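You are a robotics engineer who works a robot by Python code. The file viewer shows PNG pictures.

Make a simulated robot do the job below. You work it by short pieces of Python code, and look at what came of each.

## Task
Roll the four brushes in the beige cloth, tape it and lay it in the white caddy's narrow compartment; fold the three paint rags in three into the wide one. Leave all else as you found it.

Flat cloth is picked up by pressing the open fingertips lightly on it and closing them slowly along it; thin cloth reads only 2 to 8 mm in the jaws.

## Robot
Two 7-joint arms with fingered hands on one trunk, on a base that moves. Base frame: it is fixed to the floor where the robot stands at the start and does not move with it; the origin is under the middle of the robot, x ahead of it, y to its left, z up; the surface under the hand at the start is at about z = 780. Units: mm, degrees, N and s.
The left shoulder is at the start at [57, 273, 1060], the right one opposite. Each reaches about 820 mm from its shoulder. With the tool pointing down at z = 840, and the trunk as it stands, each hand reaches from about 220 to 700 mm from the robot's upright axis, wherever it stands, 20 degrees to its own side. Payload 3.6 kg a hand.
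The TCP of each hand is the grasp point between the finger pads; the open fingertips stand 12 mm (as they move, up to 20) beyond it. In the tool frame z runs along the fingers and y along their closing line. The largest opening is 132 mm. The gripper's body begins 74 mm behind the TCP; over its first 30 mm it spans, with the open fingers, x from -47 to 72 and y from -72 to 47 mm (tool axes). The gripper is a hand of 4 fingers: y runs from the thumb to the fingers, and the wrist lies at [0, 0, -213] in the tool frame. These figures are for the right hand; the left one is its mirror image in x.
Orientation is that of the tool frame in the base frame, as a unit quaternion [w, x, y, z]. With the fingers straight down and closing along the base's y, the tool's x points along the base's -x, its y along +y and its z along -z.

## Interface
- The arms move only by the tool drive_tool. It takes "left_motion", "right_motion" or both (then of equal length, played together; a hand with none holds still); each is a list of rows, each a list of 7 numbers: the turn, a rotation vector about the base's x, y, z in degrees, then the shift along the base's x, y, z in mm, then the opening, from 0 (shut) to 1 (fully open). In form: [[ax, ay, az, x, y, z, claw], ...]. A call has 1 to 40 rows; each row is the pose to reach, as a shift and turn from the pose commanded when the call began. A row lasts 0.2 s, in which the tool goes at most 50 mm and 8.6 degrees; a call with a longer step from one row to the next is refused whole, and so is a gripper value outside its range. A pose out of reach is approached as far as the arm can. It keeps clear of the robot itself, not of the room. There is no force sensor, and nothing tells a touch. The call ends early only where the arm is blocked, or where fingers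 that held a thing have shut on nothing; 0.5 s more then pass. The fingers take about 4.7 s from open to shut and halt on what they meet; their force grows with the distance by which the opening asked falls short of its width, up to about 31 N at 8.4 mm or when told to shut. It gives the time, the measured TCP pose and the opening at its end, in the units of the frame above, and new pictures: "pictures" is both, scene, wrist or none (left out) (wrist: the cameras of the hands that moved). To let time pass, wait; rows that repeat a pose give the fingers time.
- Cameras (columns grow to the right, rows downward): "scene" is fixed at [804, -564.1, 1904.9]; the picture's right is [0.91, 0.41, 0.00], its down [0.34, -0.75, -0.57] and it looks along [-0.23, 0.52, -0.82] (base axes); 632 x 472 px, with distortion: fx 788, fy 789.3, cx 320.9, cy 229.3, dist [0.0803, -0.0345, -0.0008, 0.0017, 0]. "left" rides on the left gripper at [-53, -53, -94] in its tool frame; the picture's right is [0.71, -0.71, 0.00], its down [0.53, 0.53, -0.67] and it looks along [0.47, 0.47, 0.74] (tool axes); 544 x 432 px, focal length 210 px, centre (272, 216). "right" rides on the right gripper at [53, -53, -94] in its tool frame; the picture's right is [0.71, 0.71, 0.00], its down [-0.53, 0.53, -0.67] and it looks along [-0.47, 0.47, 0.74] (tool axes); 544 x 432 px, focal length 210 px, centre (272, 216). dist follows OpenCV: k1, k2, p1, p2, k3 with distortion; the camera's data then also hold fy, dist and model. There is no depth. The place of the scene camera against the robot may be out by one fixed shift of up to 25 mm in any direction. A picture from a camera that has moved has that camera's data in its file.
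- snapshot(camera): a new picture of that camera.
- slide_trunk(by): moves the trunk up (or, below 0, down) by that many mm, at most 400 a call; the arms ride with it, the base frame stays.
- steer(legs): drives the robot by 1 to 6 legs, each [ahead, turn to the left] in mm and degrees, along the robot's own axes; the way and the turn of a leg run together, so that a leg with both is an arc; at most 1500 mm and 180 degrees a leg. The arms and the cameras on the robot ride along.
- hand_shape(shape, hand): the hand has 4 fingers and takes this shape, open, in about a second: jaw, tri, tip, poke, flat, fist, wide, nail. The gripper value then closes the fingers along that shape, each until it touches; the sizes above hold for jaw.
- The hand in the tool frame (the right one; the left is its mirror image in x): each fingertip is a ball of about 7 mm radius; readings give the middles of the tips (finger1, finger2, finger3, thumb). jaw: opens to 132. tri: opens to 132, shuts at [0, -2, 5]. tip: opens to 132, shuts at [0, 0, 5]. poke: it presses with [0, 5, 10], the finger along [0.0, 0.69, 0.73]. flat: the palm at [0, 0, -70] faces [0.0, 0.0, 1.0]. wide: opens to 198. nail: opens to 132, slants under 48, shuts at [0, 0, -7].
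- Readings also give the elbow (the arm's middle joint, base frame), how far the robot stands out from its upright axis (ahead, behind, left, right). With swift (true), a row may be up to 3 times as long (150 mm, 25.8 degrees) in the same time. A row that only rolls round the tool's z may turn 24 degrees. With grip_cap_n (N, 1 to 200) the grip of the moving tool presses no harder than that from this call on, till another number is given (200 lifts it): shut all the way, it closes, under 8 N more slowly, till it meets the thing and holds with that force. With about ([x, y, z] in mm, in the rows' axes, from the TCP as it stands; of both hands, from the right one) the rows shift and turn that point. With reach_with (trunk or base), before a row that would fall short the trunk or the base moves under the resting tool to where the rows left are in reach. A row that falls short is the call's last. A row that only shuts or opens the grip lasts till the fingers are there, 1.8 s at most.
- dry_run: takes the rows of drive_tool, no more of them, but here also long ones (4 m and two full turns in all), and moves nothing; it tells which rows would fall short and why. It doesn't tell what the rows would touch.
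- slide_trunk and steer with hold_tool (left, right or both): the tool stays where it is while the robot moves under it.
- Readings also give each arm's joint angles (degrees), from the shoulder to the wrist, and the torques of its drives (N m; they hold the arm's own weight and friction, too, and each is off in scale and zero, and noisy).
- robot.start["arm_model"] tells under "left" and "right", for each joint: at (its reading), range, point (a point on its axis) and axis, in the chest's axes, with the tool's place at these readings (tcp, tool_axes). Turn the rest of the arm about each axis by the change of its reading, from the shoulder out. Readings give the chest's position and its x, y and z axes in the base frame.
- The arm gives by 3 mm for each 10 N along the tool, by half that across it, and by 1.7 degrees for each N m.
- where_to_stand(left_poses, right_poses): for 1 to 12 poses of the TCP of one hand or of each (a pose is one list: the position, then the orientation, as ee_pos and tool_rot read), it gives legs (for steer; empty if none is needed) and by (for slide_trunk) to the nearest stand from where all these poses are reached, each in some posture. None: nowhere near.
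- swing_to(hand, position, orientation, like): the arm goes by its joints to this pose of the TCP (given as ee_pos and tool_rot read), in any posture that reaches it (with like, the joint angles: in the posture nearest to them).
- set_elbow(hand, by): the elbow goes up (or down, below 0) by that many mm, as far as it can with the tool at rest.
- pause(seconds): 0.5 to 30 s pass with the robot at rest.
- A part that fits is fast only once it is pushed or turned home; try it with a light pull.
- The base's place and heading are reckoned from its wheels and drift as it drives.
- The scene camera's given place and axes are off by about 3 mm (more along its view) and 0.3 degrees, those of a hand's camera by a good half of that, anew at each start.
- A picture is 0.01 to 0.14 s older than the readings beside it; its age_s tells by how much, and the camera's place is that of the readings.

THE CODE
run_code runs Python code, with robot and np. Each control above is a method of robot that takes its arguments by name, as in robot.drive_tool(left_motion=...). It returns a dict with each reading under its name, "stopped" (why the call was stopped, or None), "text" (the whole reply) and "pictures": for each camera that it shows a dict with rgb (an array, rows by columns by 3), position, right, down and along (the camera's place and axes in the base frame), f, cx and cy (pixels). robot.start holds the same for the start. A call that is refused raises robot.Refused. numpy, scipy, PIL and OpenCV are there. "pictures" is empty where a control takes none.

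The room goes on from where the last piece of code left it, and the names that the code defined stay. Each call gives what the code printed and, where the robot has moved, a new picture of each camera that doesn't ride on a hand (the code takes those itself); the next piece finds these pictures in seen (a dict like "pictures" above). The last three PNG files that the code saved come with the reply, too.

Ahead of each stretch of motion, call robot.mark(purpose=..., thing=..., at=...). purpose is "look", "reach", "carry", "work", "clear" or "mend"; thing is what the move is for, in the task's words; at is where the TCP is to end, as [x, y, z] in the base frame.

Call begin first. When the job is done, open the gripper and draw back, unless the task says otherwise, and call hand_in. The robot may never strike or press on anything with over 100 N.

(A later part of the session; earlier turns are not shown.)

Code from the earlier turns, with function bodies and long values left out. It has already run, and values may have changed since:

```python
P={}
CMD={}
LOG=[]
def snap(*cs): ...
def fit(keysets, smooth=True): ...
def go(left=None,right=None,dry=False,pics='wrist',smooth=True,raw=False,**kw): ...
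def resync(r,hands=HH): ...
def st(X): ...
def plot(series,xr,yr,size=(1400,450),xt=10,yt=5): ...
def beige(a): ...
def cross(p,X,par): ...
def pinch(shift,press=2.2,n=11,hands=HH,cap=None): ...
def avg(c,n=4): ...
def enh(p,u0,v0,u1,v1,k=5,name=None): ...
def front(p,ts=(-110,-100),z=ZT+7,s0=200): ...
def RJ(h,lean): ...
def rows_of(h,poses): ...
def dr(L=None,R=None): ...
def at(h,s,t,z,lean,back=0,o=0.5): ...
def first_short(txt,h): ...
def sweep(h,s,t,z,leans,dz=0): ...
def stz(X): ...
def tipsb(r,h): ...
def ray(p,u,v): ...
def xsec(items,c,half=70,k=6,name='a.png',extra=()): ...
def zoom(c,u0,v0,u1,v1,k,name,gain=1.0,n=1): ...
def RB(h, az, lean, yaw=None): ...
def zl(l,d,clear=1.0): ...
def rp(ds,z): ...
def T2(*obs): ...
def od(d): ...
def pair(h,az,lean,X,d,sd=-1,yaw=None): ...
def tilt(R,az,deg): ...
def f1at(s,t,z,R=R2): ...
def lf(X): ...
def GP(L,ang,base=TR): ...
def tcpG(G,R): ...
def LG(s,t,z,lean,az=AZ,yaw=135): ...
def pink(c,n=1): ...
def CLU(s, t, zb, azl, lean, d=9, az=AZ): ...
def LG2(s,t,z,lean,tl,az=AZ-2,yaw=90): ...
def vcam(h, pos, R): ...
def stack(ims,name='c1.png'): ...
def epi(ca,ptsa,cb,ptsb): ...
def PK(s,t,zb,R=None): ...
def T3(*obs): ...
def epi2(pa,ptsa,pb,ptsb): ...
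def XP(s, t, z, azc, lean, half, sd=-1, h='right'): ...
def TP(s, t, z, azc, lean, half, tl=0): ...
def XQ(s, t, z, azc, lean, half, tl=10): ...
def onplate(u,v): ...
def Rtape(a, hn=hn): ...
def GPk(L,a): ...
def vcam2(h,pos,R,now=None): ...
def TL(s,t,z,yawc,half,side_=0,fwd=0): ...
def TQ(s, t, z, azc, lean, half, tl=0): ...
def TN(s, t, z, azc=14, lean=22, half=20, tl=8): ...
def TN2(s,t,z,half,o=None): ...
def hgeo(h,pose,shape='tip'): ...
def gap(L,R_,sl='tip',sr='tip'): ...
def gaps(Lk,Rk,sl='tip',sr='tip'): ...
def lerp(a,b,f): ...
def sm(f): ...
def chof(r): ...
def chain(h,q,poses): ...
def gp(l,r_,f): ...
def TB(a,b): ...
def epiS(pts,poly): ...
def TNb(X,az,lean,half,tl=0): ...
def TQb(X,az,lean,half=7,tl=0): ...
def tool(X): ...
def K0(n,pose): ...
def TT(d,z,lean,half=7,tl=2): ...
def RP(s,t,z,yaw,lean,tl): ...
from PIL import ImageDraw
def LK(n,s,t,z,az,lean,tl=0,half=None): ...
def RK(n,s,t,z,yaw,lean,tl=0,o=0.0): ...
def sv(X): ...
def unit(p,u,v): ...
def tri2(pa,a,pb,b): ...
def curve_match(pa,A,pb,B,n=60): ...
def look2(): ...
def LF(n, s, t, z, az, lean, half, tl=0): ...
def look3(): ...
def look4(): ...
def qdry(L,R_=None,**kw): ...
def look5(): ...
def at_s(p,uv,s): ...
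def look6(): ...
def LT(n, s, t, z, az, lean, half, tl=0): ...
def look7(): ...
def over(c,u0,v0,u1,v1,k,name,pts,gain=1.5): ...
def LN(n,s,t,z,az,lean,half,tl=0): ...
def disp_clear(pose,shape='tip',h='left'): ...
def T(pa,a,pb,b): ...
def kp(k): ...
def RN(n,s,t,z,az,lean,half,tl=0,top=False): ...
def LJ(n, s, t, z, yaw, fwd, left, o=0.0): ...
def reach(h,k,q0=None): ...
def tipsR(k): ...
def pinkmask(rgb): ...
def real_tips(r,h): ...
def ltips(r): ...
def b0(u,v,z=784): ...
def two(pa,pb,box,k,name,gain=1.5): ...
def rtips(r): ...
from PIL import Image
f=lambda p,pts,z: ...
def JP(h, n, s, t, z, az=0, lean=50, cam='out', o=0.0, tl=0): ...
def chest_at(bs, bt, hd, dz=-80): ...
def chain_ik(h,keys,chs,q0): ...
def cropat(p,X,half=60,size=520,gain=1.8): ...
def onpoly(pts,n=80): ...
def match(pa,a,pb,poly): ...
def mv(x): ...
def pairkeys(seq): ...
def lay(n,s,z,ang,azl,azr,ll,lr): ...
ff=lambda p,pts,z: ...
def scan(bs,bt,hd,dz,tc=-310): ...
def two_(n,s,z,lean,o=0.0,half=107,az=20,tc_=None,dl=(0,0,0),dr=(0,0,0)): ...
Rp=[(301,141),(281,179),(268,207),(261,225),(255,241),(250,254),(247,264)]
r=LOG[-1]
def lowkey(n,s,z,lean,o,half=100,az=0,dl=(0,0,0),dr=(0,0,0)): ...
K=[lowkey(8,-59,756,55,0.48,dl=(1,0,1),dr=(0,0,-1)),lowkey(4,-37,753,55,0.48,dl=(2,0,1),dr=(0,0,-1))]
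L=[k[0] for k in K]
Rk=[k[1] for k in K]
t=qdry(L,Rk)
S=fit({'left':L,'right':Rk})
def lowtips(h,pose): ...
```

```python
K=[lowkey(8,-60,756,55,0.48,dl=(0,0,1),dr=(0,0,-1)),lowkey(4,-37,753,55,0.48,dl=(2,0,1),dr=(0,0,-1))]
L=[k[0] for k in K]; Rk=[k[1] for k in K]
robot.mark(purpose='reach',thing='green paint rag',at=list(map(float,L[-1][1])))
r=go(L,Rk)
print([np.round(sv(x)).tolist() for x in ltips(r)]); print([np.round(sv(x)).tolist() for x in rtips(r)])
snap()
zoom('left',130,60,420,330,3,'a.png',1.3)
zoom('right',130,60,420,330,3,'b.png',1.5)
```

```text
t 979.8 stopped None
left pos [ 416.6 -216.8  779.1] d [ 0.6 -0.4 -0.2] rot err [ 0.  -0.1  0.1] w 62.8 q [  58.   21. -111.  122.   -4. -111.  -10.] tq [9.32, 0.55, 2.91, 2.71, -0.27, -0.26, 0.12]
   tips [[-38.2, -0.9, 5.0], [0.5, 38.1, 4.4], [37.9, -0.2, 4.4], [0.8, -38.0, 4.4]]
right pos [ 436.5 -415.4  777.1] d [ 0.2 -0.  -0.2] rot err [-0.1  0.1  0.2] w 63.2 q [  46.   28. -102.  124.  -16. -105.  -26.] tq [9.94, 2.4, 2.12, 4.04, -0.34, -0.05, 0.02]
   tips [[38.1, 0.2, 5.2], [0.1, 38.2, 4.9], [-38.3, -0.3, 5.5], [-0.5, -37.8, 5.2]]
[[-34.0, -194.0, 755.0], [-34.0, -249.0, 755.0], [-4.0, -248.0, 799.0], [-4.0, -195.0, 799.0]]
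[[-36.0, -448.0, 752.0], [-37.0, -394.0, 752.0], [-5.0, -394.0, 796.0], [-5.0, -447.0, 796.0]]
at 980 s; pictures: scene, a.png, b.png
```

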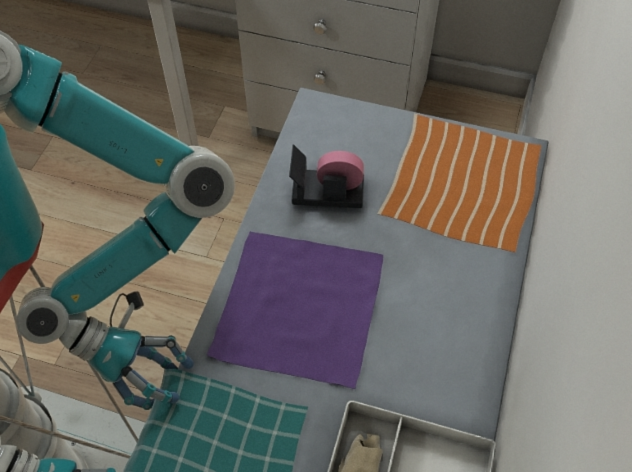

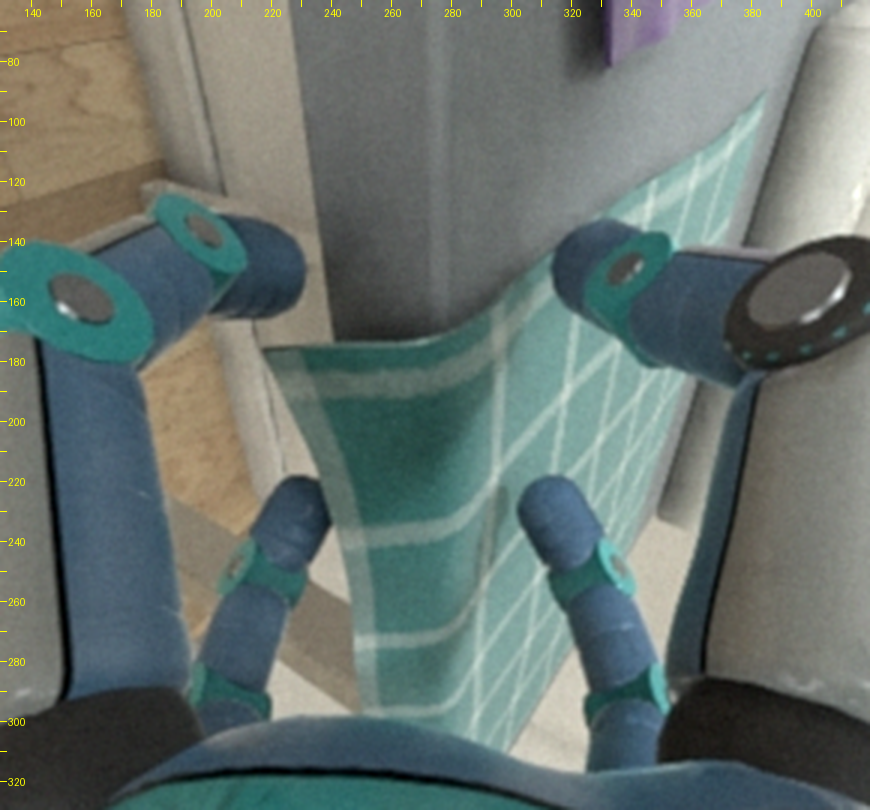

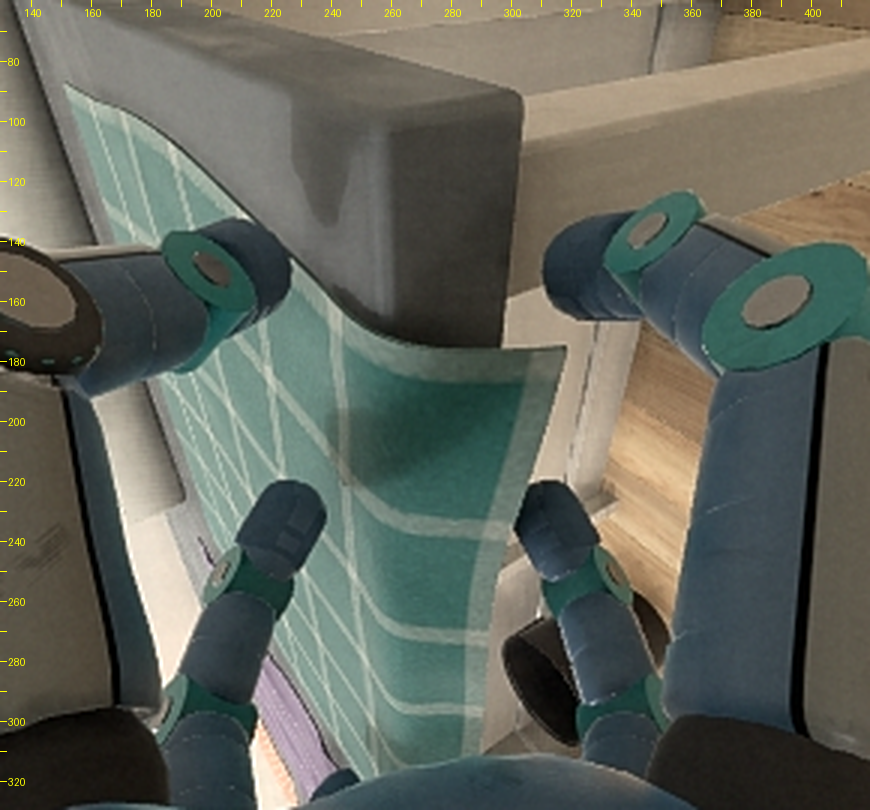

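```python
K=[lowkey(4,-36,759,55,0.35,half=98,dl=(2,0,1),dr=(0,0,0)),lowkey(6,-34,779,55,0.15,half=99,dl=(1,0,1),dr=(0,0,0)),lowkey(4,-33,786,55,0.0,half=99,dl=(0,0,1),dr=(0,0,0))]
L=[k[0] for k in K]; Rk=[k[1] for k in K]
L.append((1,)+L[-1][1:]); Rk.append((1,)+Rk[-1][1:])
robot.mark(purpose='reach',thing='green paint rag',at=list(map(float,L[-1][1])))
r=go(L,Rk,grip_cap_n=15)
snap()
zoom('left',130,60,420,330,3,'a.png',1.3)
zoom('right',130,60,420,330,3,'b.png',1.5)
```

```text
t 983.7 stopped None
left pos [ 405.2 -218.8  793.7] d [-0.1 -0.2 -0.2] rot err [-0.1 -0.1  0.1] w 7.0 q [  58.   20. -111.  125.   -4. -114.  -11.] tq [8.32, 1.29, 2.95, 3.28, -0.15, -0.56, 0.1]
   tips [[-7.7, 0.2, 5.6], [0.3, 7.3, 4.5], [8.2, -0.1, 4.8], [-0.1, -9.4, 5.6]]
right pos [ 427.4 -414.8  792.8] d [ 0.   0.6 -0.1] rot err [-0.1  0.1  0.2] w 7.8 q [  46.   27. -102.  127.  -16. -108.  -28.] tq [9.5, 2.11, 1.69, 3.66, -0.32, -0.27, 0.03]
   tips [[7.3, 0.6, 3.9], [0.5, 8.0, 3.0], [-6.1, 0.1, 2.9], [-0.5, -10.0, 4.8]]
at 984 s; pictures: scene, a.png, b.png
```

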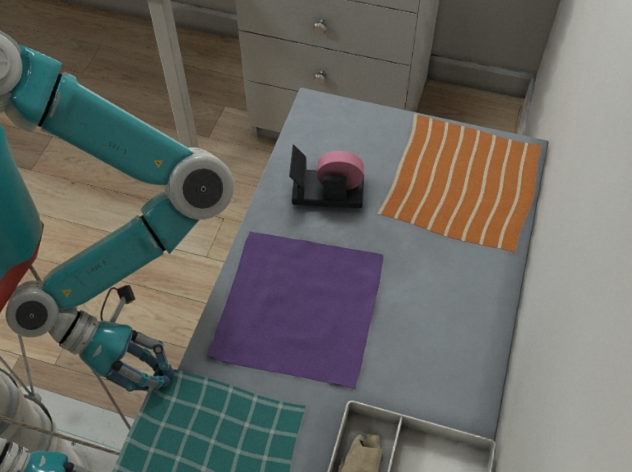

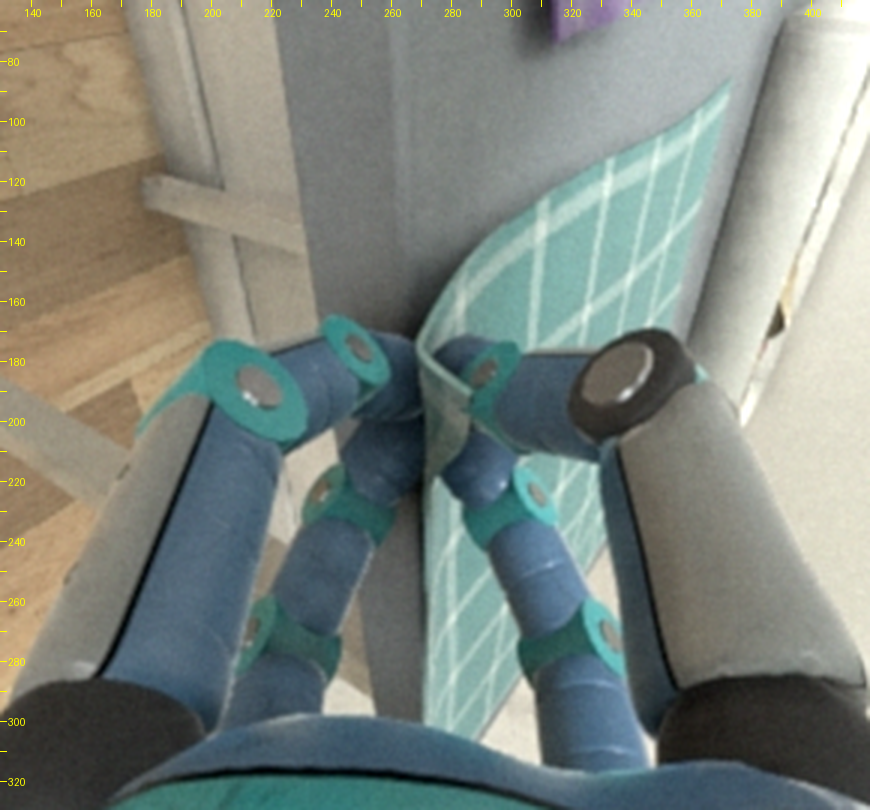

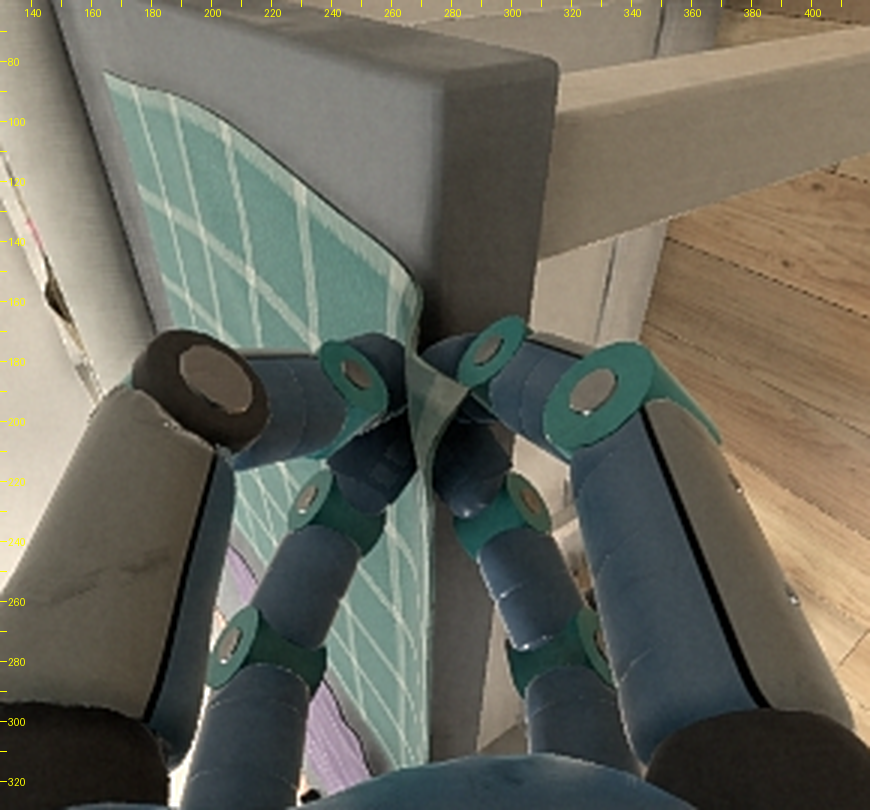

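```python
import time
G=9810.
def sim2d(X0,c,traj,T_,boxes,mu=0.45,muc=0.6,th=3.0,dt=5e-4,clamp=None,rel=None,rec=0.1,V0=None,static=None,damp=6.0):
    # X0 (N,2); unit mass per node; traj(t)->(pos,dir) for clamp nodes
    X=X0.copy(); N=len(X); ds=sim2d.ds; V=np.zeros_like(X) if V0 is None else V0.copy()
    kb=G*c**3/ds**2; ks=6e5; kc=1.2e5; out=[]; I=np.arange(N)[:,None]; J=np.arange(N-1)[None]
    ok=(J<I-2)|(J>I+1); AW=np.zeros((len(boxes),N)); AC=np.zeros(N); AS=np.zeros(N)
    for it in range(int(T_/dt)+1):
        t=it*dt; F=np.zeros_like(X); F[:,1]-=G; F-=damp*V
        E=X[1:]-X[:-1]; l=np.hypot(*E.T); e=E/l[:,None]; nn=np.c_[-e[:,1],e[:,0]]; dV=V[1:]-V[:-1]
        f=(ks*(l-ds)+150*(dV*e).sum(1))[:,None]*e; F[:-1]+=f; F[1:]-=f
        a=np.arctan2(e[:-1,0]*e[1:,1]-e[:-1,1]*e[1:,0],(e[:-1]*e[1:]).sum(1)); om=(dV*nn).sum(1)/l
        M=kb*(a+0.006*(om[1:]-om[:-1])); m=np.zeros(N-1); m[1:]-=M; m[:-1]+=M
        f=(m/l)[:,None]*nn; F[1:]+=f; F[:-1]-=f
        for b,(x0,x1,z0,z1,rr) in enumerate(boxes):
            Q=np.c_[np.clip(X[:,0],x0+rr,x1-rr),np.clip(X[:,1],z0+rr,z1-rr)]; D=X-Q; d=np.hypot(*D.T)+1e-9; pen=rr+th/2-d; k=pen>0
            if k.any():
                n=D/d[:,None]; tt=np.c_[-n[:,1],n[:,0]]; fn=np.where(k,np.maximum(kc*pen-200*(V*n).sum(1),0),0); vt=(V*tt).sum(1)
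                AW[b]=np.clip(AW[b]+kc*vt*dt,-mu*fn,mu*fn); ft=np.clip(AW[b]+200*vt,-mu*fn,mu*fn); F+=fn[:,None]*n-ft[:,None]*tt
            else: AW[b]=0
        D=X[:,None]-X[None,:-1]; u=np.clip((D*e[None]).sum(2)/l[None],0,1); D=D-u[...,None]*E[None]; d=np.where(ok,np.hypot(D[...,0],D[...,1]),99)
        j=d.argmin(1); i=np.arange(N); dd=d[i,j]; k=dd<th
        if k.any():
            n=D[i,j]/(dd[:,None]+1e-9); uu=u[i,j][:,None]; vr=V-(V[j]*(1-uu)+V[j+1]*uu); tt=np.c_[-n[:,1],n[:,0]]
            fn=np.where(k,np.maximum(kc*(th-dd)-100*(vr*n).sum(1),0),0); vt=(vr*tt).sum(1)
            AC=np.clip(AC+kc*vt*dt,-muc*fn,muc*fn); ft=np.clip(AC+100*vt,-muc*fn,muc*fn); f=fn[:,None]*n-ft[:,None]*tt
            F+=f; np.add.at(F,j,-f*(1-uu)); np.add.at(F,j+1,-f*uu)
        else: AC[:]=0
        if static is not None:
            zs=np.interp(X[:,0],static[0],static[1]); sl=(np.interp(X[:,0]+2,*static)-np.interp(X[:,0]-2,*static))/4; sl=np.clip(sl,-3,3)
            n=np.c_[-sl,np.ones(N)]/np.hypot(sl,1)[:,None]; pen=(zs+th/2-X[:,1])*n[:,1]; tt=np.c_[-n[:,1],n[:,0]]
            fn=np.where(pen>0,np.maximum(kc*np.minimum(pen,3)-200*(V*n).sum(1),0),0); vt=(V*tt).sum(1)
            AS=np.clip(AS+kc*vt*dt,-muc*fn,muc*fn); ft=np.clip(AS+200*vt,-muc*fn,muc*fn); F+=fn[:,None]*n-ft[:,None]*tt
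        V+=F*dt
        if traj is not None and (rel is None or t<rel):
            p,dr=traj(t)
            for q,off in clamp: V[q]=(p+off*dr-X[q])/dt
        X+=V*dt
        if it%int(rec/dt)==0: out.append(X.copy())
    return out
def plot2d(curves,boxes,x0,x1,z0,z1,k=3,name='p.png',marks=()):
    im=Image.new('RGB',(int((x1-x0)*k),int((z1-z0)*k)),'white'); d=ImageDraw.Draw(im)
    f=lambda x,z:((x-x0)*k,(z1-z)*k)
    for x in range(int(x0)//20*20,int(x1),20): d.line([f(x,z0),f(x,z1)],fill=(230,230,230)); d.text(f(x,z0+4),str(x),fill='black')
    for z in range(int(z0)//20*20,int(z1),20): d.line([f(x0,z),f(x1,z)],fill=(230,230,230)); d.text(f(x0,z),str(z),fill='black')
    for a,b,c_,e,_ in boxes: d.rectangle([f(a,e),f(b,c_)],fill=(170,170,170))
    for i,X in enumerate(curves):
        g=i/max(1,len(curves)-1); d.line([f(*p) for p in X],fill=(int(255*g),int(160*(1-abs(2*g-1))),int(255*(1-g))),width=3 if i==len(curves)-1 else 1)
    for p in marks: x,y=f(*p); d.ellipse([x-3,y-3,x+3,y+3],outline='black')
    if name: im.save(name)
    return im
sim2d.ds=243/30
print('far edge now',ff(P['scene'],[(304,405),(291,471)],784))
t0=time.time(); Bx=[(-22,500,755,782.5,2)]; res=[]
for c in (12,15,18,21):
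    X0=np.c_[-53+np.arange(31)*sim2d.ds,np.full(31,784.)]
    o=sim2d(X0,c,None,1.0,Bx,damp=15); print(c,o[-1][0].round(1),o[-1][:8,1].max().round(1),o[-1][-1].round(1)); res.append(o[-1])
print(time.time()-t0)
plot2d(res,Bx,-80,60,740,810,6,'a.png')
```

```text
far edge now [(183, -196), (196, -294)]
12 [-27.8 752.1] 784.8 [190.  783.9]
15 [-32.6 753.6] 785.0 [190.  783.9]
18 [-37.5 756.1] 785.0 [190.  783.9]
21 [-42.1 759.4] 784.9 [190.  783.9]
0.9674324989318848
at 984 s; pictures: a.png
```

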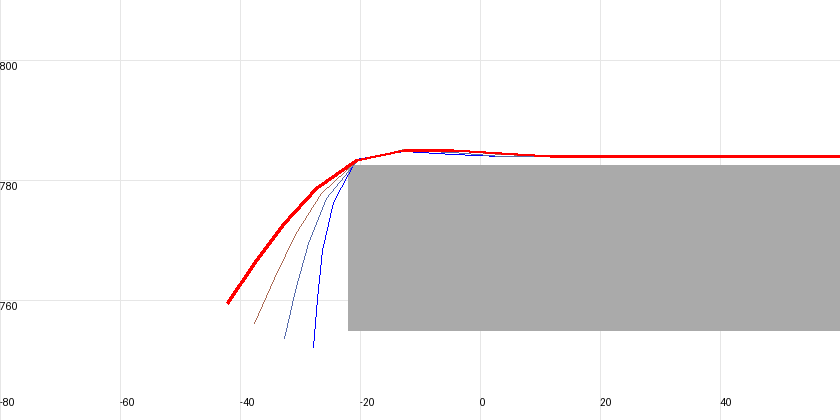

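```python
CB=[(200,500,760,785,1),(321.5,325,770,824,1),(456,459,770,824,1),(242,245,770,824,1)]
def mktraj(W):
    # W rows: (time, s, z, lean)
    W=np.array(W,float)
    def tr(t):
        s,z,l=[np.interp(t,W[:,0],W[:,i]) for i in (1,2,3)]; l=np.radians(l)
        return np.array([s,z]),np.array([np.sin(l),-np.cos(l)])
    return tr
def runfold(W,c,mu=0.45,muc=0.6,L=243,static=None,after=1.2,rec=0.2):
    sim2d.ds=ds=L/30; tr=mktraj(W); p,d=tr(0)
    X=[p-2*ds*d,p-ds*d,p]; ang=np.arctan2(d[0],-d[1])
    for i in range(28):
        X.append(X[-1]+ds*np.array([np.sin(ang),-np.cos(ang)])*1); ang*=0.5
    Te=W[-1][0]
    return sim2d(np.array(X),c,tr,Te+after,CB,mu,muc,clamp=[(1,-ds),(2,0)],rel=Te,rec=rec,static=static)
def fstat(X):
    ds=sim2d.ds; x=X[::-1,0]; dx=np.diff(x); sg=np.sign(dx); idx=[i+1 for i in range(len(sg)-1) if sg[i]!=sg[i+1]]
    return dict(hem=round(x[0]),folds=[(round(i*ds),round(x[i])) for i in idx],end=round(x[-1]),top=round(X[:,1].max()))
def sheet(ims,name,nc=3):
    w,h=ims[0].size; nr=-(-len(ims)//nc); S=Image.new('RGB',(w*nc,h*nr),'white')
    for i,m in enumerate(ims): S.paste(m,((i%nc)*w,(i//nc)*h))
    S.save(name)
W=[(0,410,1030,45),(0.8,410,1030,45),(1.2,410,1005,45),(2.4,345,935,45),(2.8,345,910,45),(4.2,425,850,45),(4.5,425,838,45),(5.6,365,830,45),(5.8,365,830,45)]
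ims=[]
for mu in (0.3,0.7):
  for c in (13,17,21):
    o=runfold(W,c,mu); print(mu,c,fstat(o[-1])); ims.append(plot2d(o[5::2]+[o[-1]],CB,300,480,775,960,2.2,None))
sheet(ims,'a.png')
```

```text
0.3 13 {'hem': 415, 'folds': [(89, 328), (178, 411)], 'end': 349, 'top': 801}
0.3 17 {'hem': 420, 'folds': [(89, 335), (178, 417)], 'end': 359, 'top': 804}
0.3 21 {'hem': 403, 'folds': [(40, 438), (170, 326)], 'end': 394, 'top': 805}
0.7 13 {'hem': 412, 'folds': [(89, 327), (178, 411)], 'end': 349, 'top': 801}
0.7 17 {'hem': 413, 'folds': [(89, 331), (178, 415)], 'end': 357, 'top': 803}
0.7 21 {'hem': 413, 'folds': [(24, 436), (154, 327)], 'end': 410, 'top': 804}
at 984 s; pictures: a.png
```

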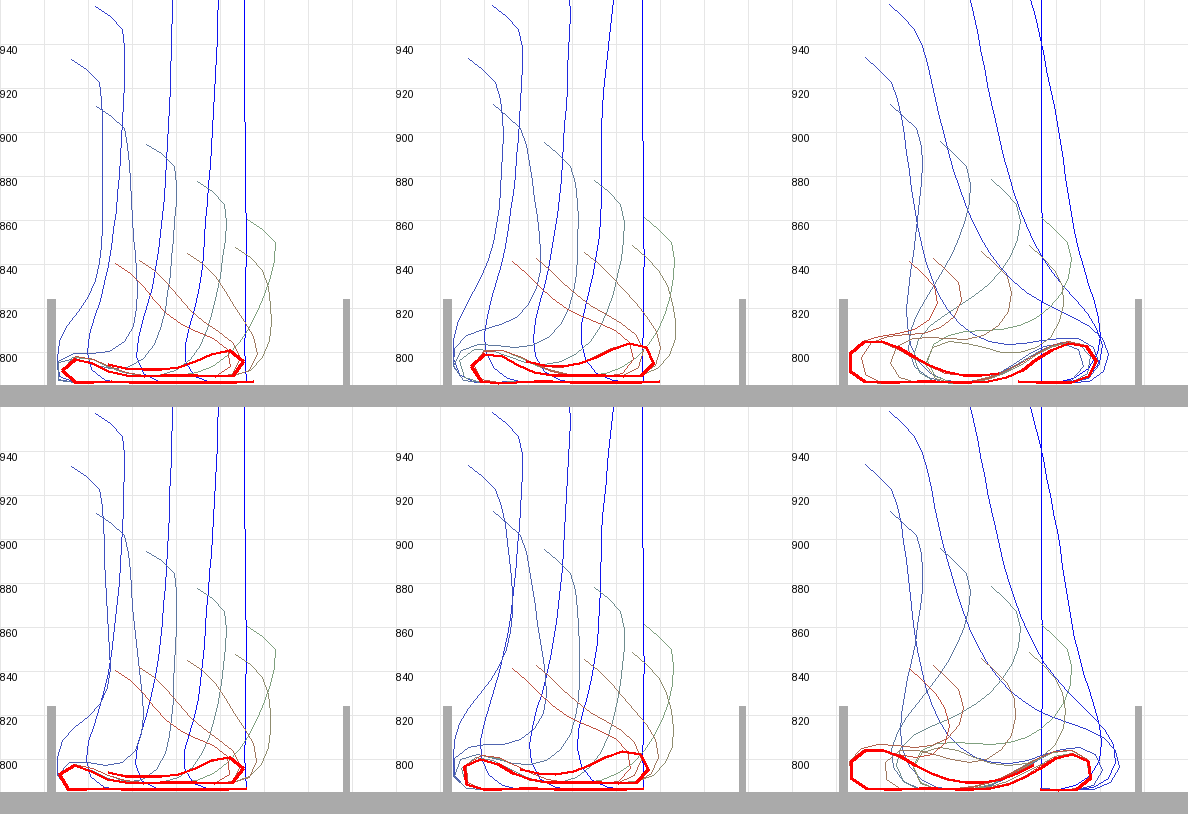

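```python
def Wof(p,dz=0,lean=52):
    sC,zC,sC2,zC2,sD,zD,sD2,zD2,sE=p
    return [(0,432,1022+dz,lean),(0.6,432,1022+dz,lean),(1.0,425,1012+dz,lean),(1.8,395,998+dz,lean),(2.8,sC,zC+dz,lean),(3.2,sC2,zC2+dz,lean),(4.4,sD,zD+dz,lean),(4.7,sD2,zD2+dz,lean),(5.8,sE,828+dz,42),(6.0,sE,828+dz,42)]
p0=[358,950,358,925,420,862,418,846,358]
ims=[];t0=time.time()
for mu,dz in ((0.3,0),(0.7,0),(0.5,-6),(0.5,6)):
  for c in (13,17,22):
    o=runfold(Wof(p0,dz),c,mu); print(mu,dz,c,fstat(o[-1])); ims.append(plot2d(o[5::2]+[o[-1]],CB,300,480,775,900,2.2,None))
sheet(ims,'a.png'); print(time.time()-t0)
```

```text
0.3 0 13 {'hem': 409, 'folds': [(16, 425), (97, 352), (162, 404)], 'end': 326, 'top': 802}
0.3 0 17 {'hem': 420, 'folds': [(16, 435), (113, 354), (170, 406)], 'end': 342, 'top': 807}
0.3 0 22 {'hem': 414, 'folds': [(49, 455), (186, 330)], 'end': 375, 'top': 807}
0.7 0 13 {'hem': 440, 'folds': [(97, 348), (162, 409)], 'end': 335, 'top': 800}
0.7 0 17 {'hem': 448, 'folds': [(97, 353), (162, 410)], 'end': 341, 'top': 806}
0.7 0 22 {'hem': 433, 'folds': [(24, 449), (162, 327)], 'end': 402, 'top': 805}
0.5 -6 13 {'hem': 439, 'folds': [(97, 343), (162, 406)], 'end': 336, 'top': 800}
0.5 -6 17 {'hem': 447, 'folds': [(97, 351), (170, 410)], 'end': 340, 'top': 806}
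0.5 -6 22 {'hem': 449, 'folds': [(105, 351), (178, 411)], 'end': 351, 'top': 811}
0.5 6 13 {'hem': 433, 'folds': [(89, 346), (154, 409)], 'end': 328, 'top': 800}
0.5 6 17 {'hem': 433, 'folds': [(89, 348), (162, 415)], 'end': 340, 'top': 805}
0.5 6 22 {'hem': 434, 'folds': [(89, 347), (170, 415)], 'end': 351, 'top': 811}
32.26957321166992
at 984 s; pictures: a.png
```

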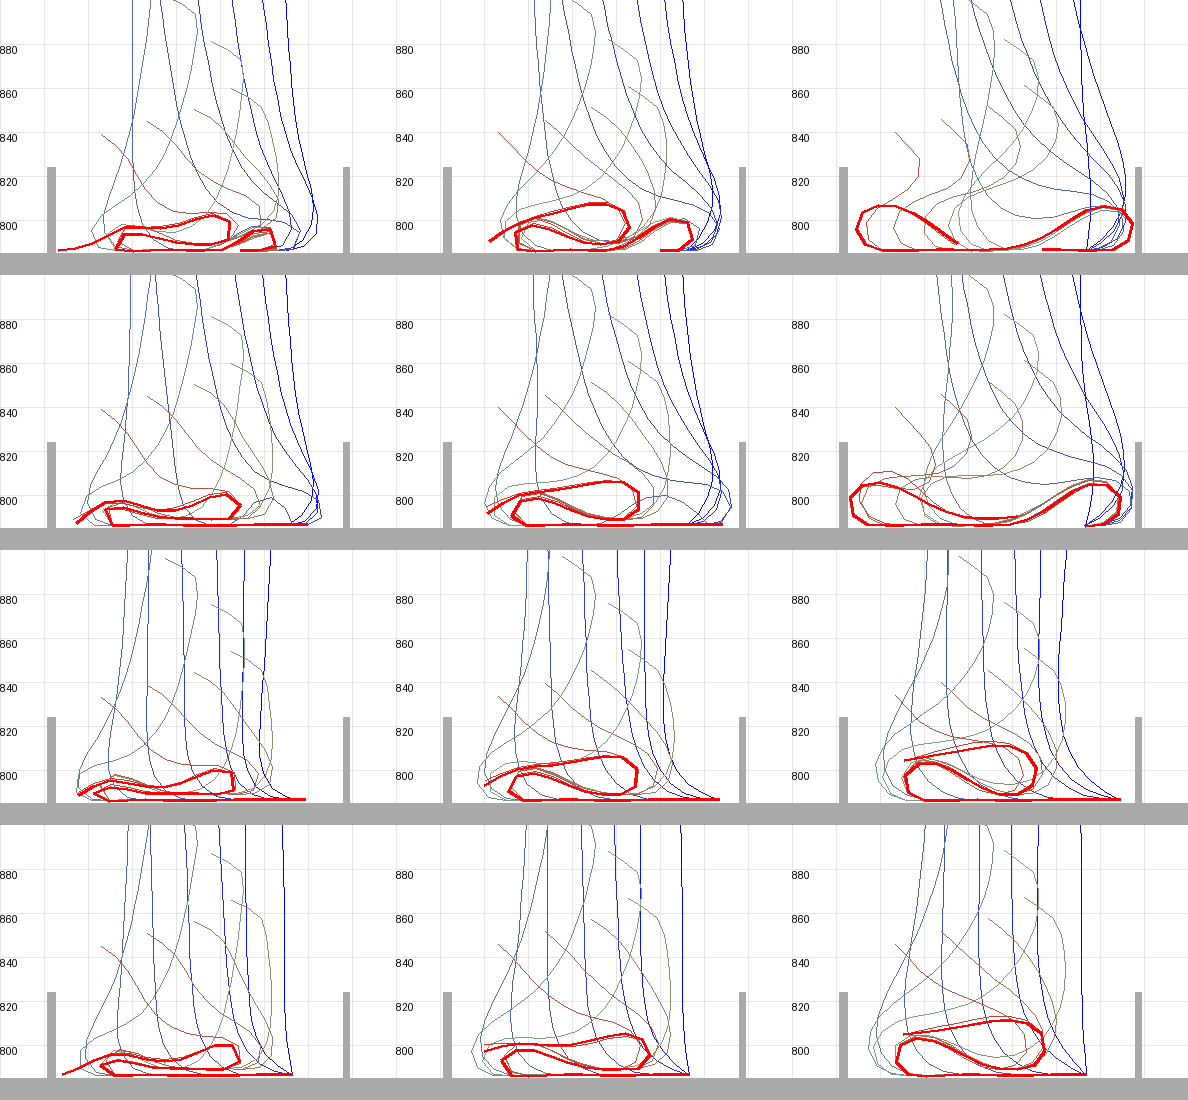

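```python
def Wof(p,dz=0,lean=52):
    sC,zC,sC2,zC2,sD,zD,sD2,zD2,sE=p
    return [(0,416,1013+dz,lean),(0.8,416,1013+dz,lean),(1.4,382,1003+dz,lean),(2.4,sC,zC+dz,lean),(2.8,sC2,zC2+dz,lean),(4.0,sD,zD+dz,lean),(4.3,sD2,zD2+dz,lean),(5.4,sE,828+dz,42),(5.6,sE,828+dz,42)]
t0=time.time();ims=[]
for p0 in ([352,955,356,930,428,862,424,844,358],[355,958,362,932,430,858,426,840,360],[350,955,365,925,434,864,430,842,360]):
  for c,mu in ((13,0.4),(17,0.6),(22,0.4)):
    o=runfold(Wof(p0),c,mu); print(c,o[3][-1].round(),fstat(o[-1])); ims.append(plot2d(o[5::2]+[o[-1]],CB,300,480,775,900,2.2,None))
sheet(ims,'a.png'); print(time.time()-t0)
```

```text
13 [429. 786.] {'hem': 428, 'folds': [(89, 345), (154, 409)], 'end': 331, 'top': 800}
17 [429. 786.] {'hem': 429, 'folds': [(81, 349), (162, 418)], 'end': 341, 'top': 805}
22 [430. 786.] {'hem': 430, 'folds': [(81, 350), (170, 417)], 'end': 347, 'top': 811}
13 [429. 786.] {'hem': 428, 'folds': [(89, 346), (162, 412)], 'end': 334, 'top': 800}
17 [429. 786.] {'hem': 429, 'folds': [(81, 348), (162, 418)], 'end': 343, 'top': 805}
22 [430. 786.] {'hem': 430, 'folds': [(81, 351), (170, 419)], 'end': 349, 'top': 811}
13 [429. 786.] {'hem': 428, 'folds': [(81, 347), (154, 412)], 'end': 327, 'top': 800}
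17 [429. 786.] {'hem': 429, 'folds': [(81, 351), (162, 420)], 'end': 342, 'top': 805}
22 [430. 786.] {'hem': 430, 'folds': [(81, 353), (162, 422)], 'end': 348, 'top': 812}
23.858320474624634
at 984 s; pictures: a.png
```

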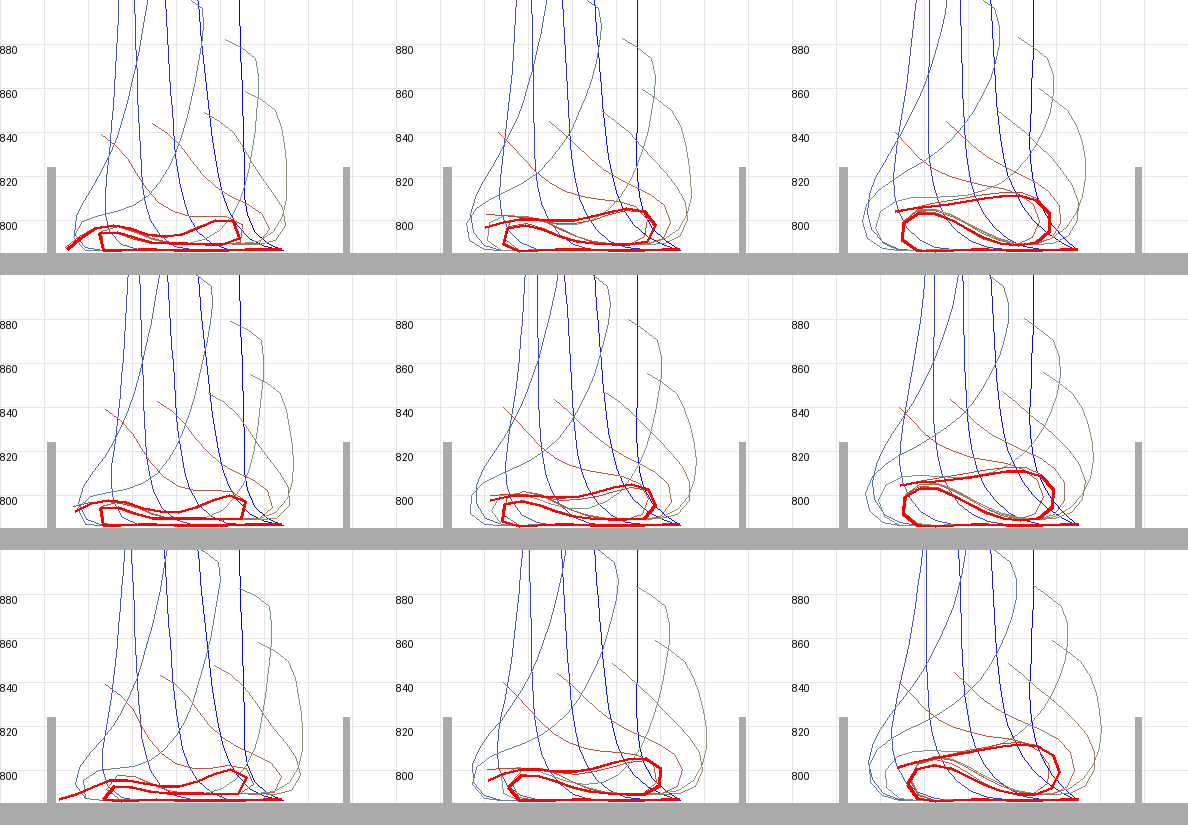

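```python
r=LOG[-1]
def hk(n,s,z,lean,o=0.0,half=99,az=0,**kw): return two_(n,s,z,lean,o,half,az,**kw)
print(np.round(sv(CMD['left'][0]+CMD['left'][1].apply([0,0,5])),1),np.round(sv(CMD['right'][0]+CMD['right'][1].apply([0,0,5])),1))
tc=-321
K=[hk(4,10,860,55),hk(5,110,1000,55),hk(4,220,1075,55),hk(4,380,1075,55),hk(3,416,1025,55),hk(2,382,1003,55),hk(2,355,958,55),hk(1,362,932,55),hk(3,432,858,55),hk(1,428,842,55),hk(3,368,828,42)]
t=qdry([k[0] for k in K],[k[1] for k in K]); print(t[:900])
ch=chof(r); print(np.round(sv(ch[0])))
for dz in (130,70,20):
    c=chest_at(-349,-309,-1,dz) if dz!=130 else ch
    print(dz,np.round(sv(c[0])))
    for h,i in (('left',0),('right',1)):
        print(h,[(x[0],x[2]) for x in chain_ik(h,[k[i] for k in K],[c]*len(K),r[h+'_joint angles'])])
```

```text
[ -30.2 -222.   791.1] [ -30.2 -420.   790.1]
left hand would fall short: row 28, 29, 30 (row 28: the arm is stretched; short by 13.0 mm and 0.0 degrees; another posture of the arm reaches the last pose; with reach_with the robot looks for a place from which the rows are in reach)
right hand would fall short: row 28, 29, 30, 31 (row 28: the arm is stretched; short by 19.0 mm and 0.0 degrees; another posture of the arm reaches the last pose; with reach_with the robot looks for a place from which the rows are in reach)
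left fingertips at the last pose, as now bent (base frame): [[800.0, -169.0, 824.0], [801.0, -179.0, 826.0], [809.0, -179.0, 833.0], [809.0, -167.0, 832.0]]
right fingertips at the last pose, as now bent (base frame): [[823.0, -377.0, 824.0], [821.0, -365.0, 825.0], [829.0, -365.0, 832.0], [833.0, -377.0, 832.0]]
[-344. -310. 1159.]
130 [-344. -310. 1159.]
left [(0.2, 2), (0.0, 12), (0.1, 31), (0.0, 54), (0.0, 46), (0.0, 51), (0.1, 52), (0.0, 50), (13.6, 5), (14.5, 3), (15.6, 2)]
right [(0.2, 4), (0.0, 9), (0.0, 23), (0.0, 49), (0.0, 41), (0.0, 47), (0.1, 48), (0.0, 46), (18.3, 3), (18.8, 14), (0.1, 21)]
70 [-339. -309. 1099.]
left [(0.0, 2), (0.0, 2), (0.0, 7), (0.0, 16), (0.0, 18), (0.0, 14), (0.1, 11), (0.0, 11), (0.0, 17), (0.0, 17), (0.0, 13)]
right [(0.0, 2), (0.0, 2), (0.0, 7), (0.0, 17), (0.0, 19), (0.0, 15), (0.1, 13), (0.0, 13), (0.1, 18), (0.0, 18), (0.0, 14)]
20 [-332. -309. 1049.]
left [(1.3, 2), (17.8, 2), (0.0, 3), (0.2, 15), (0.2, 17), (0.0, 12), (0.1, 8), (0.0, 8), (0.2, 15), (0.3, 14), (0.0, 10)]
right [(11.0, 2), (16.2, 2), (0.0, 4), (0.0, 16), (0.2, 17), (0.0, 13), (0.1, 9), (0.0, 9), (0.0, 15), (0.3, 14), (0.1, 10)]
at 984 s; pictures: scene
```

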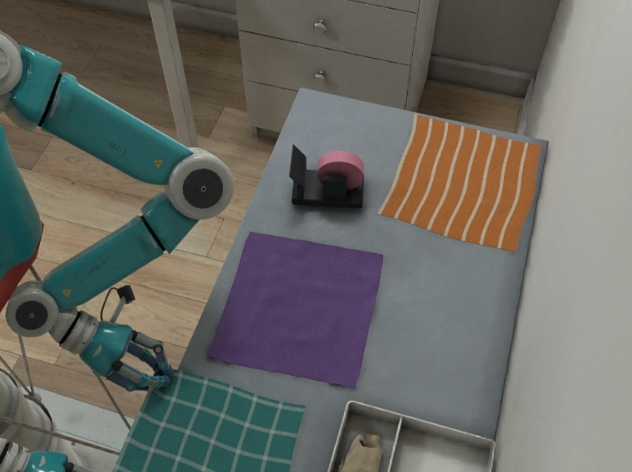

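```python
K=[hk(4,10,860,55),hk(5,105,1000,55,tc_=-322),hk(4,215,1078,55,tc_=-323),hk(5,365,1086,55,tc_=-326),hk(4,412,1084,55,tc_=-326)]
L=[k[0] for k in K]; Rk=[k[1] for k in K]
print(qdry(L,Rk)[:60])
robot.mark(purpose='carry',thing='green paint rag',at=list(map(float,L[-1][1])))
r=go(L,Rk)
snap()
two_im=Image.new('RGB',(1088,432)); two_im.paste(Image.fromarray(P['left']['rgb']),(0,0)); two_im.paste(Image.fromarray(P['right']['rgb']),(544,0)); two_im.resize((1632,648),Image.LANCZOS).save('a.png')
```

```text
every row is in reach
left fingertips at the last pose, as n
t 989.0 stopped None
left pos [ 845.3 -174.5 1086.3] d [ 0.  -0.2 -0.6] rot err [ 0.1 -0.   0. ] w 7.0 q [ 91.  24. -69.  52.  44. -59. -76.] tq [17.21, 5.14, 4.03, -0.05, -0.35, 0.21, 0.13]
   tips [[-7.7, 0.2, 5.6], [0.3, 7.3, 4.5], [8.2, -0.1, 4.8], [-0.1, -9.4, 5.6]]
right pos [ 868.  -371.4 1085.9] d [ 0.7 -0.4 -1. ] rot err [ 0.1 -0.  -0.2] w 7.8 q [ 87.  22. -57.  51.  38. -60. -84.] tq [20.65, 6.73, 2.71, 1.37, -0.3, 0.24, -0.02]
   tips [[7.3, 0.6, 3.9], [0.5, 8.0, 3.0], [-6.1, 0.1, 2.9], [-0.5, -10.0, 4.8]]
at 989 s; pictures: scene, a.png
```

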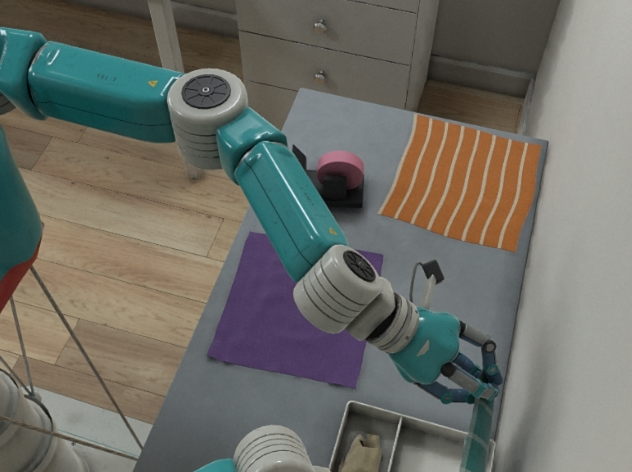

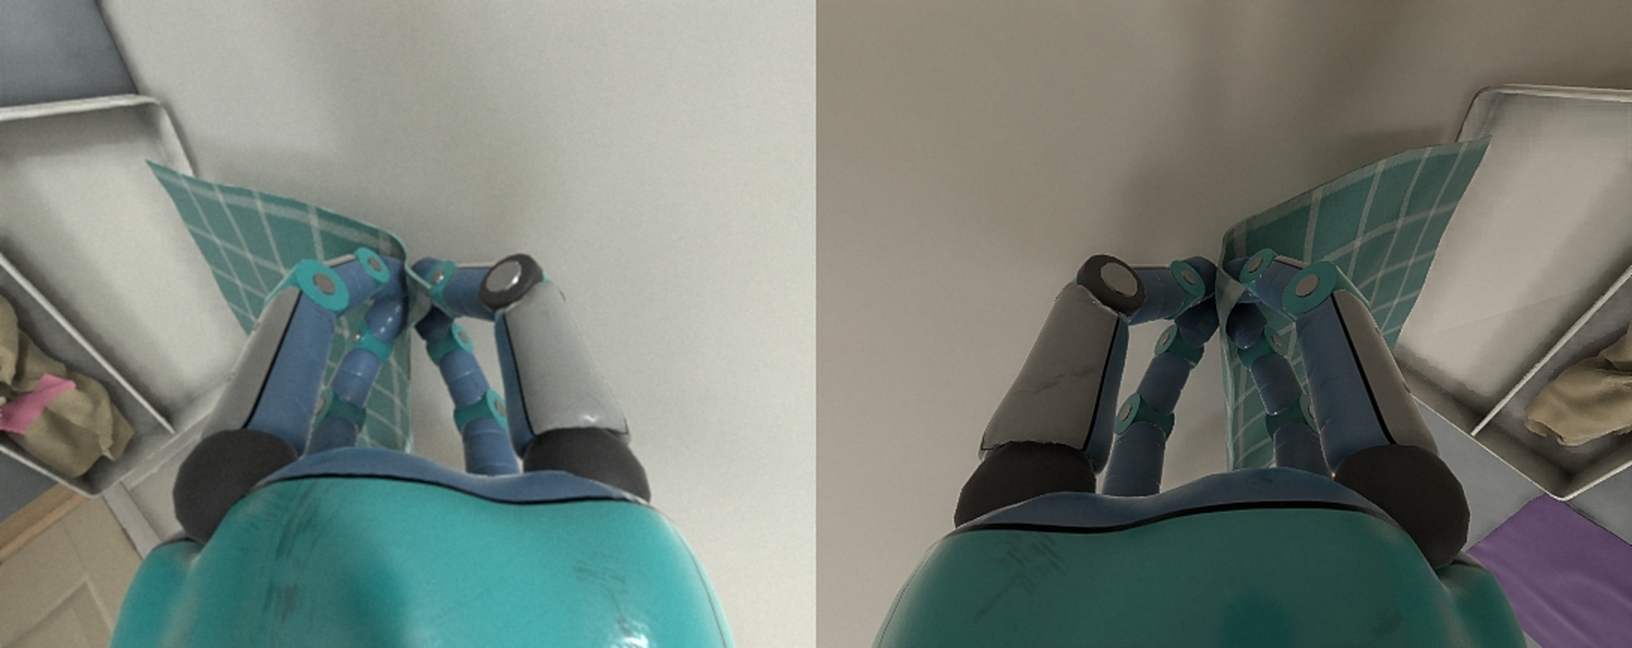

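```python
zoom('left',0,40,200,260,5,'a.png',1.0,4)
zoom('right',344,40,544,260,5,'b.png',1.4,4)
zoom('scene',400,360,540,472,7,'c.png',1.0,4)
```

```text
at 990 s; pictures: a.png, b.png, c.png
```

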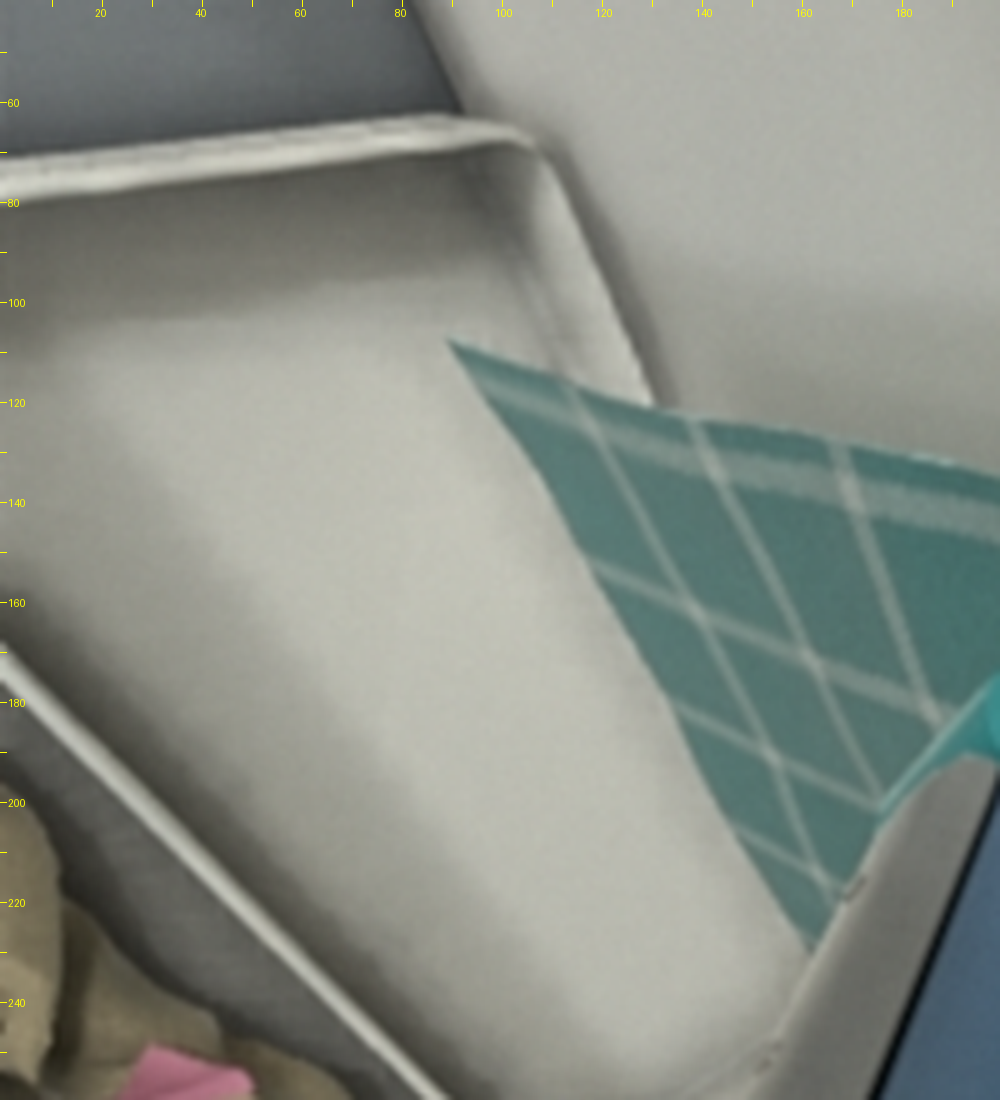

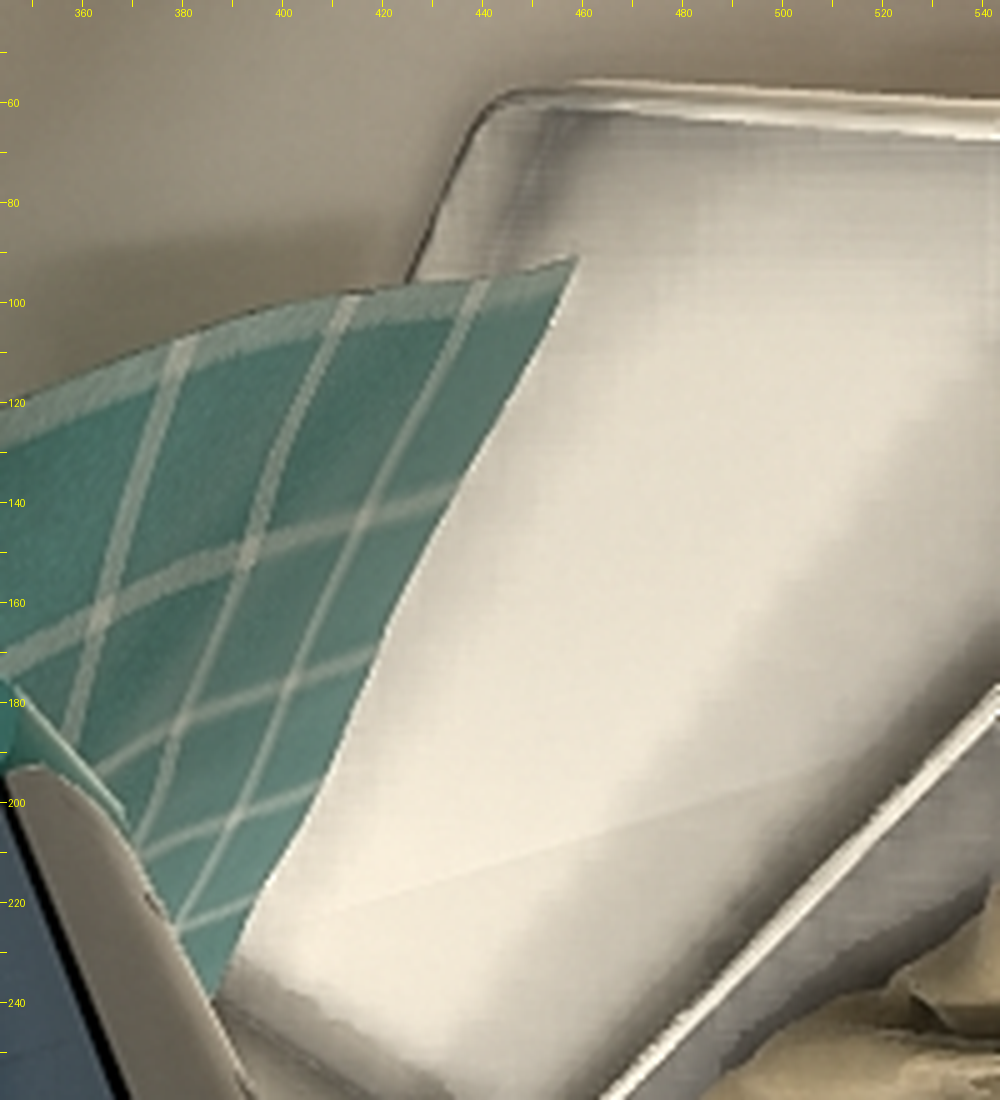

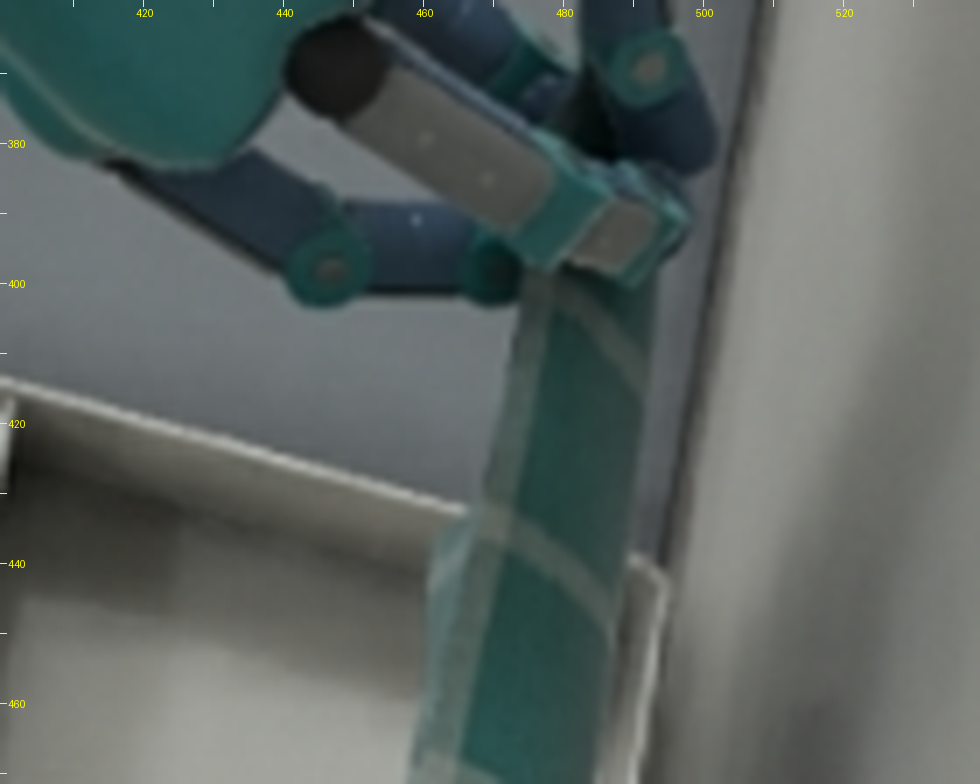

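```python
for a,b in (((117,153),(395,219)),((134,182),(409,197)),((146,205),(419,170))): print(T(P['left'],a,P['right'],b))
print('Lcorner',T(P['left'],(89,107.5),P['scene'],(461,440)))
for z in (850,860,870): print(z,ff(P['left'],[(89,107.5)],z),ff(P['right'],[(459,91)],z))
print('rim L',ff(P['left'],[(0,75),(90,65),(108,71),(130,118),(0,172),(87,259)],823))
print('rim R',ff(P['right'],[(543,64),(460,58),(439,64),(426,94),(543,178),(465,259)],823))
print('rim S',ff(P['scene'],[(400,414),(466,432.5),(494,442),(490,471)],823))
```

```text
(array([ 422.5, -269. ,  838.7]), np.float64(2.4))
(array([ 422.7, -313.2,  837.3]), np.float64(7.2))
(array([ 425.4, -355.2,  836.9]), np.float64(2.8))
Lcorner (array([ 411.8, -210.2,  865.9]), np.float64(0.2))
850 [(417, -214)] [(421, -450)]
860 [(414, -212)] [(418, -452)]
870 [(411, -209)] [(415, -453)]
rim L [(374, -183), (445, -182), (460, -189), (462, -240), (328, -256), (330, -395)]
rim R [(380, -473), (443, -473), (460, -466), (460, -437), (326, -388), (324, -260)]
rim S [(324, -182), (419, -180), (459, -182), (461, -224)]
at 990 s; pictures: none, as the robot has not moved
```

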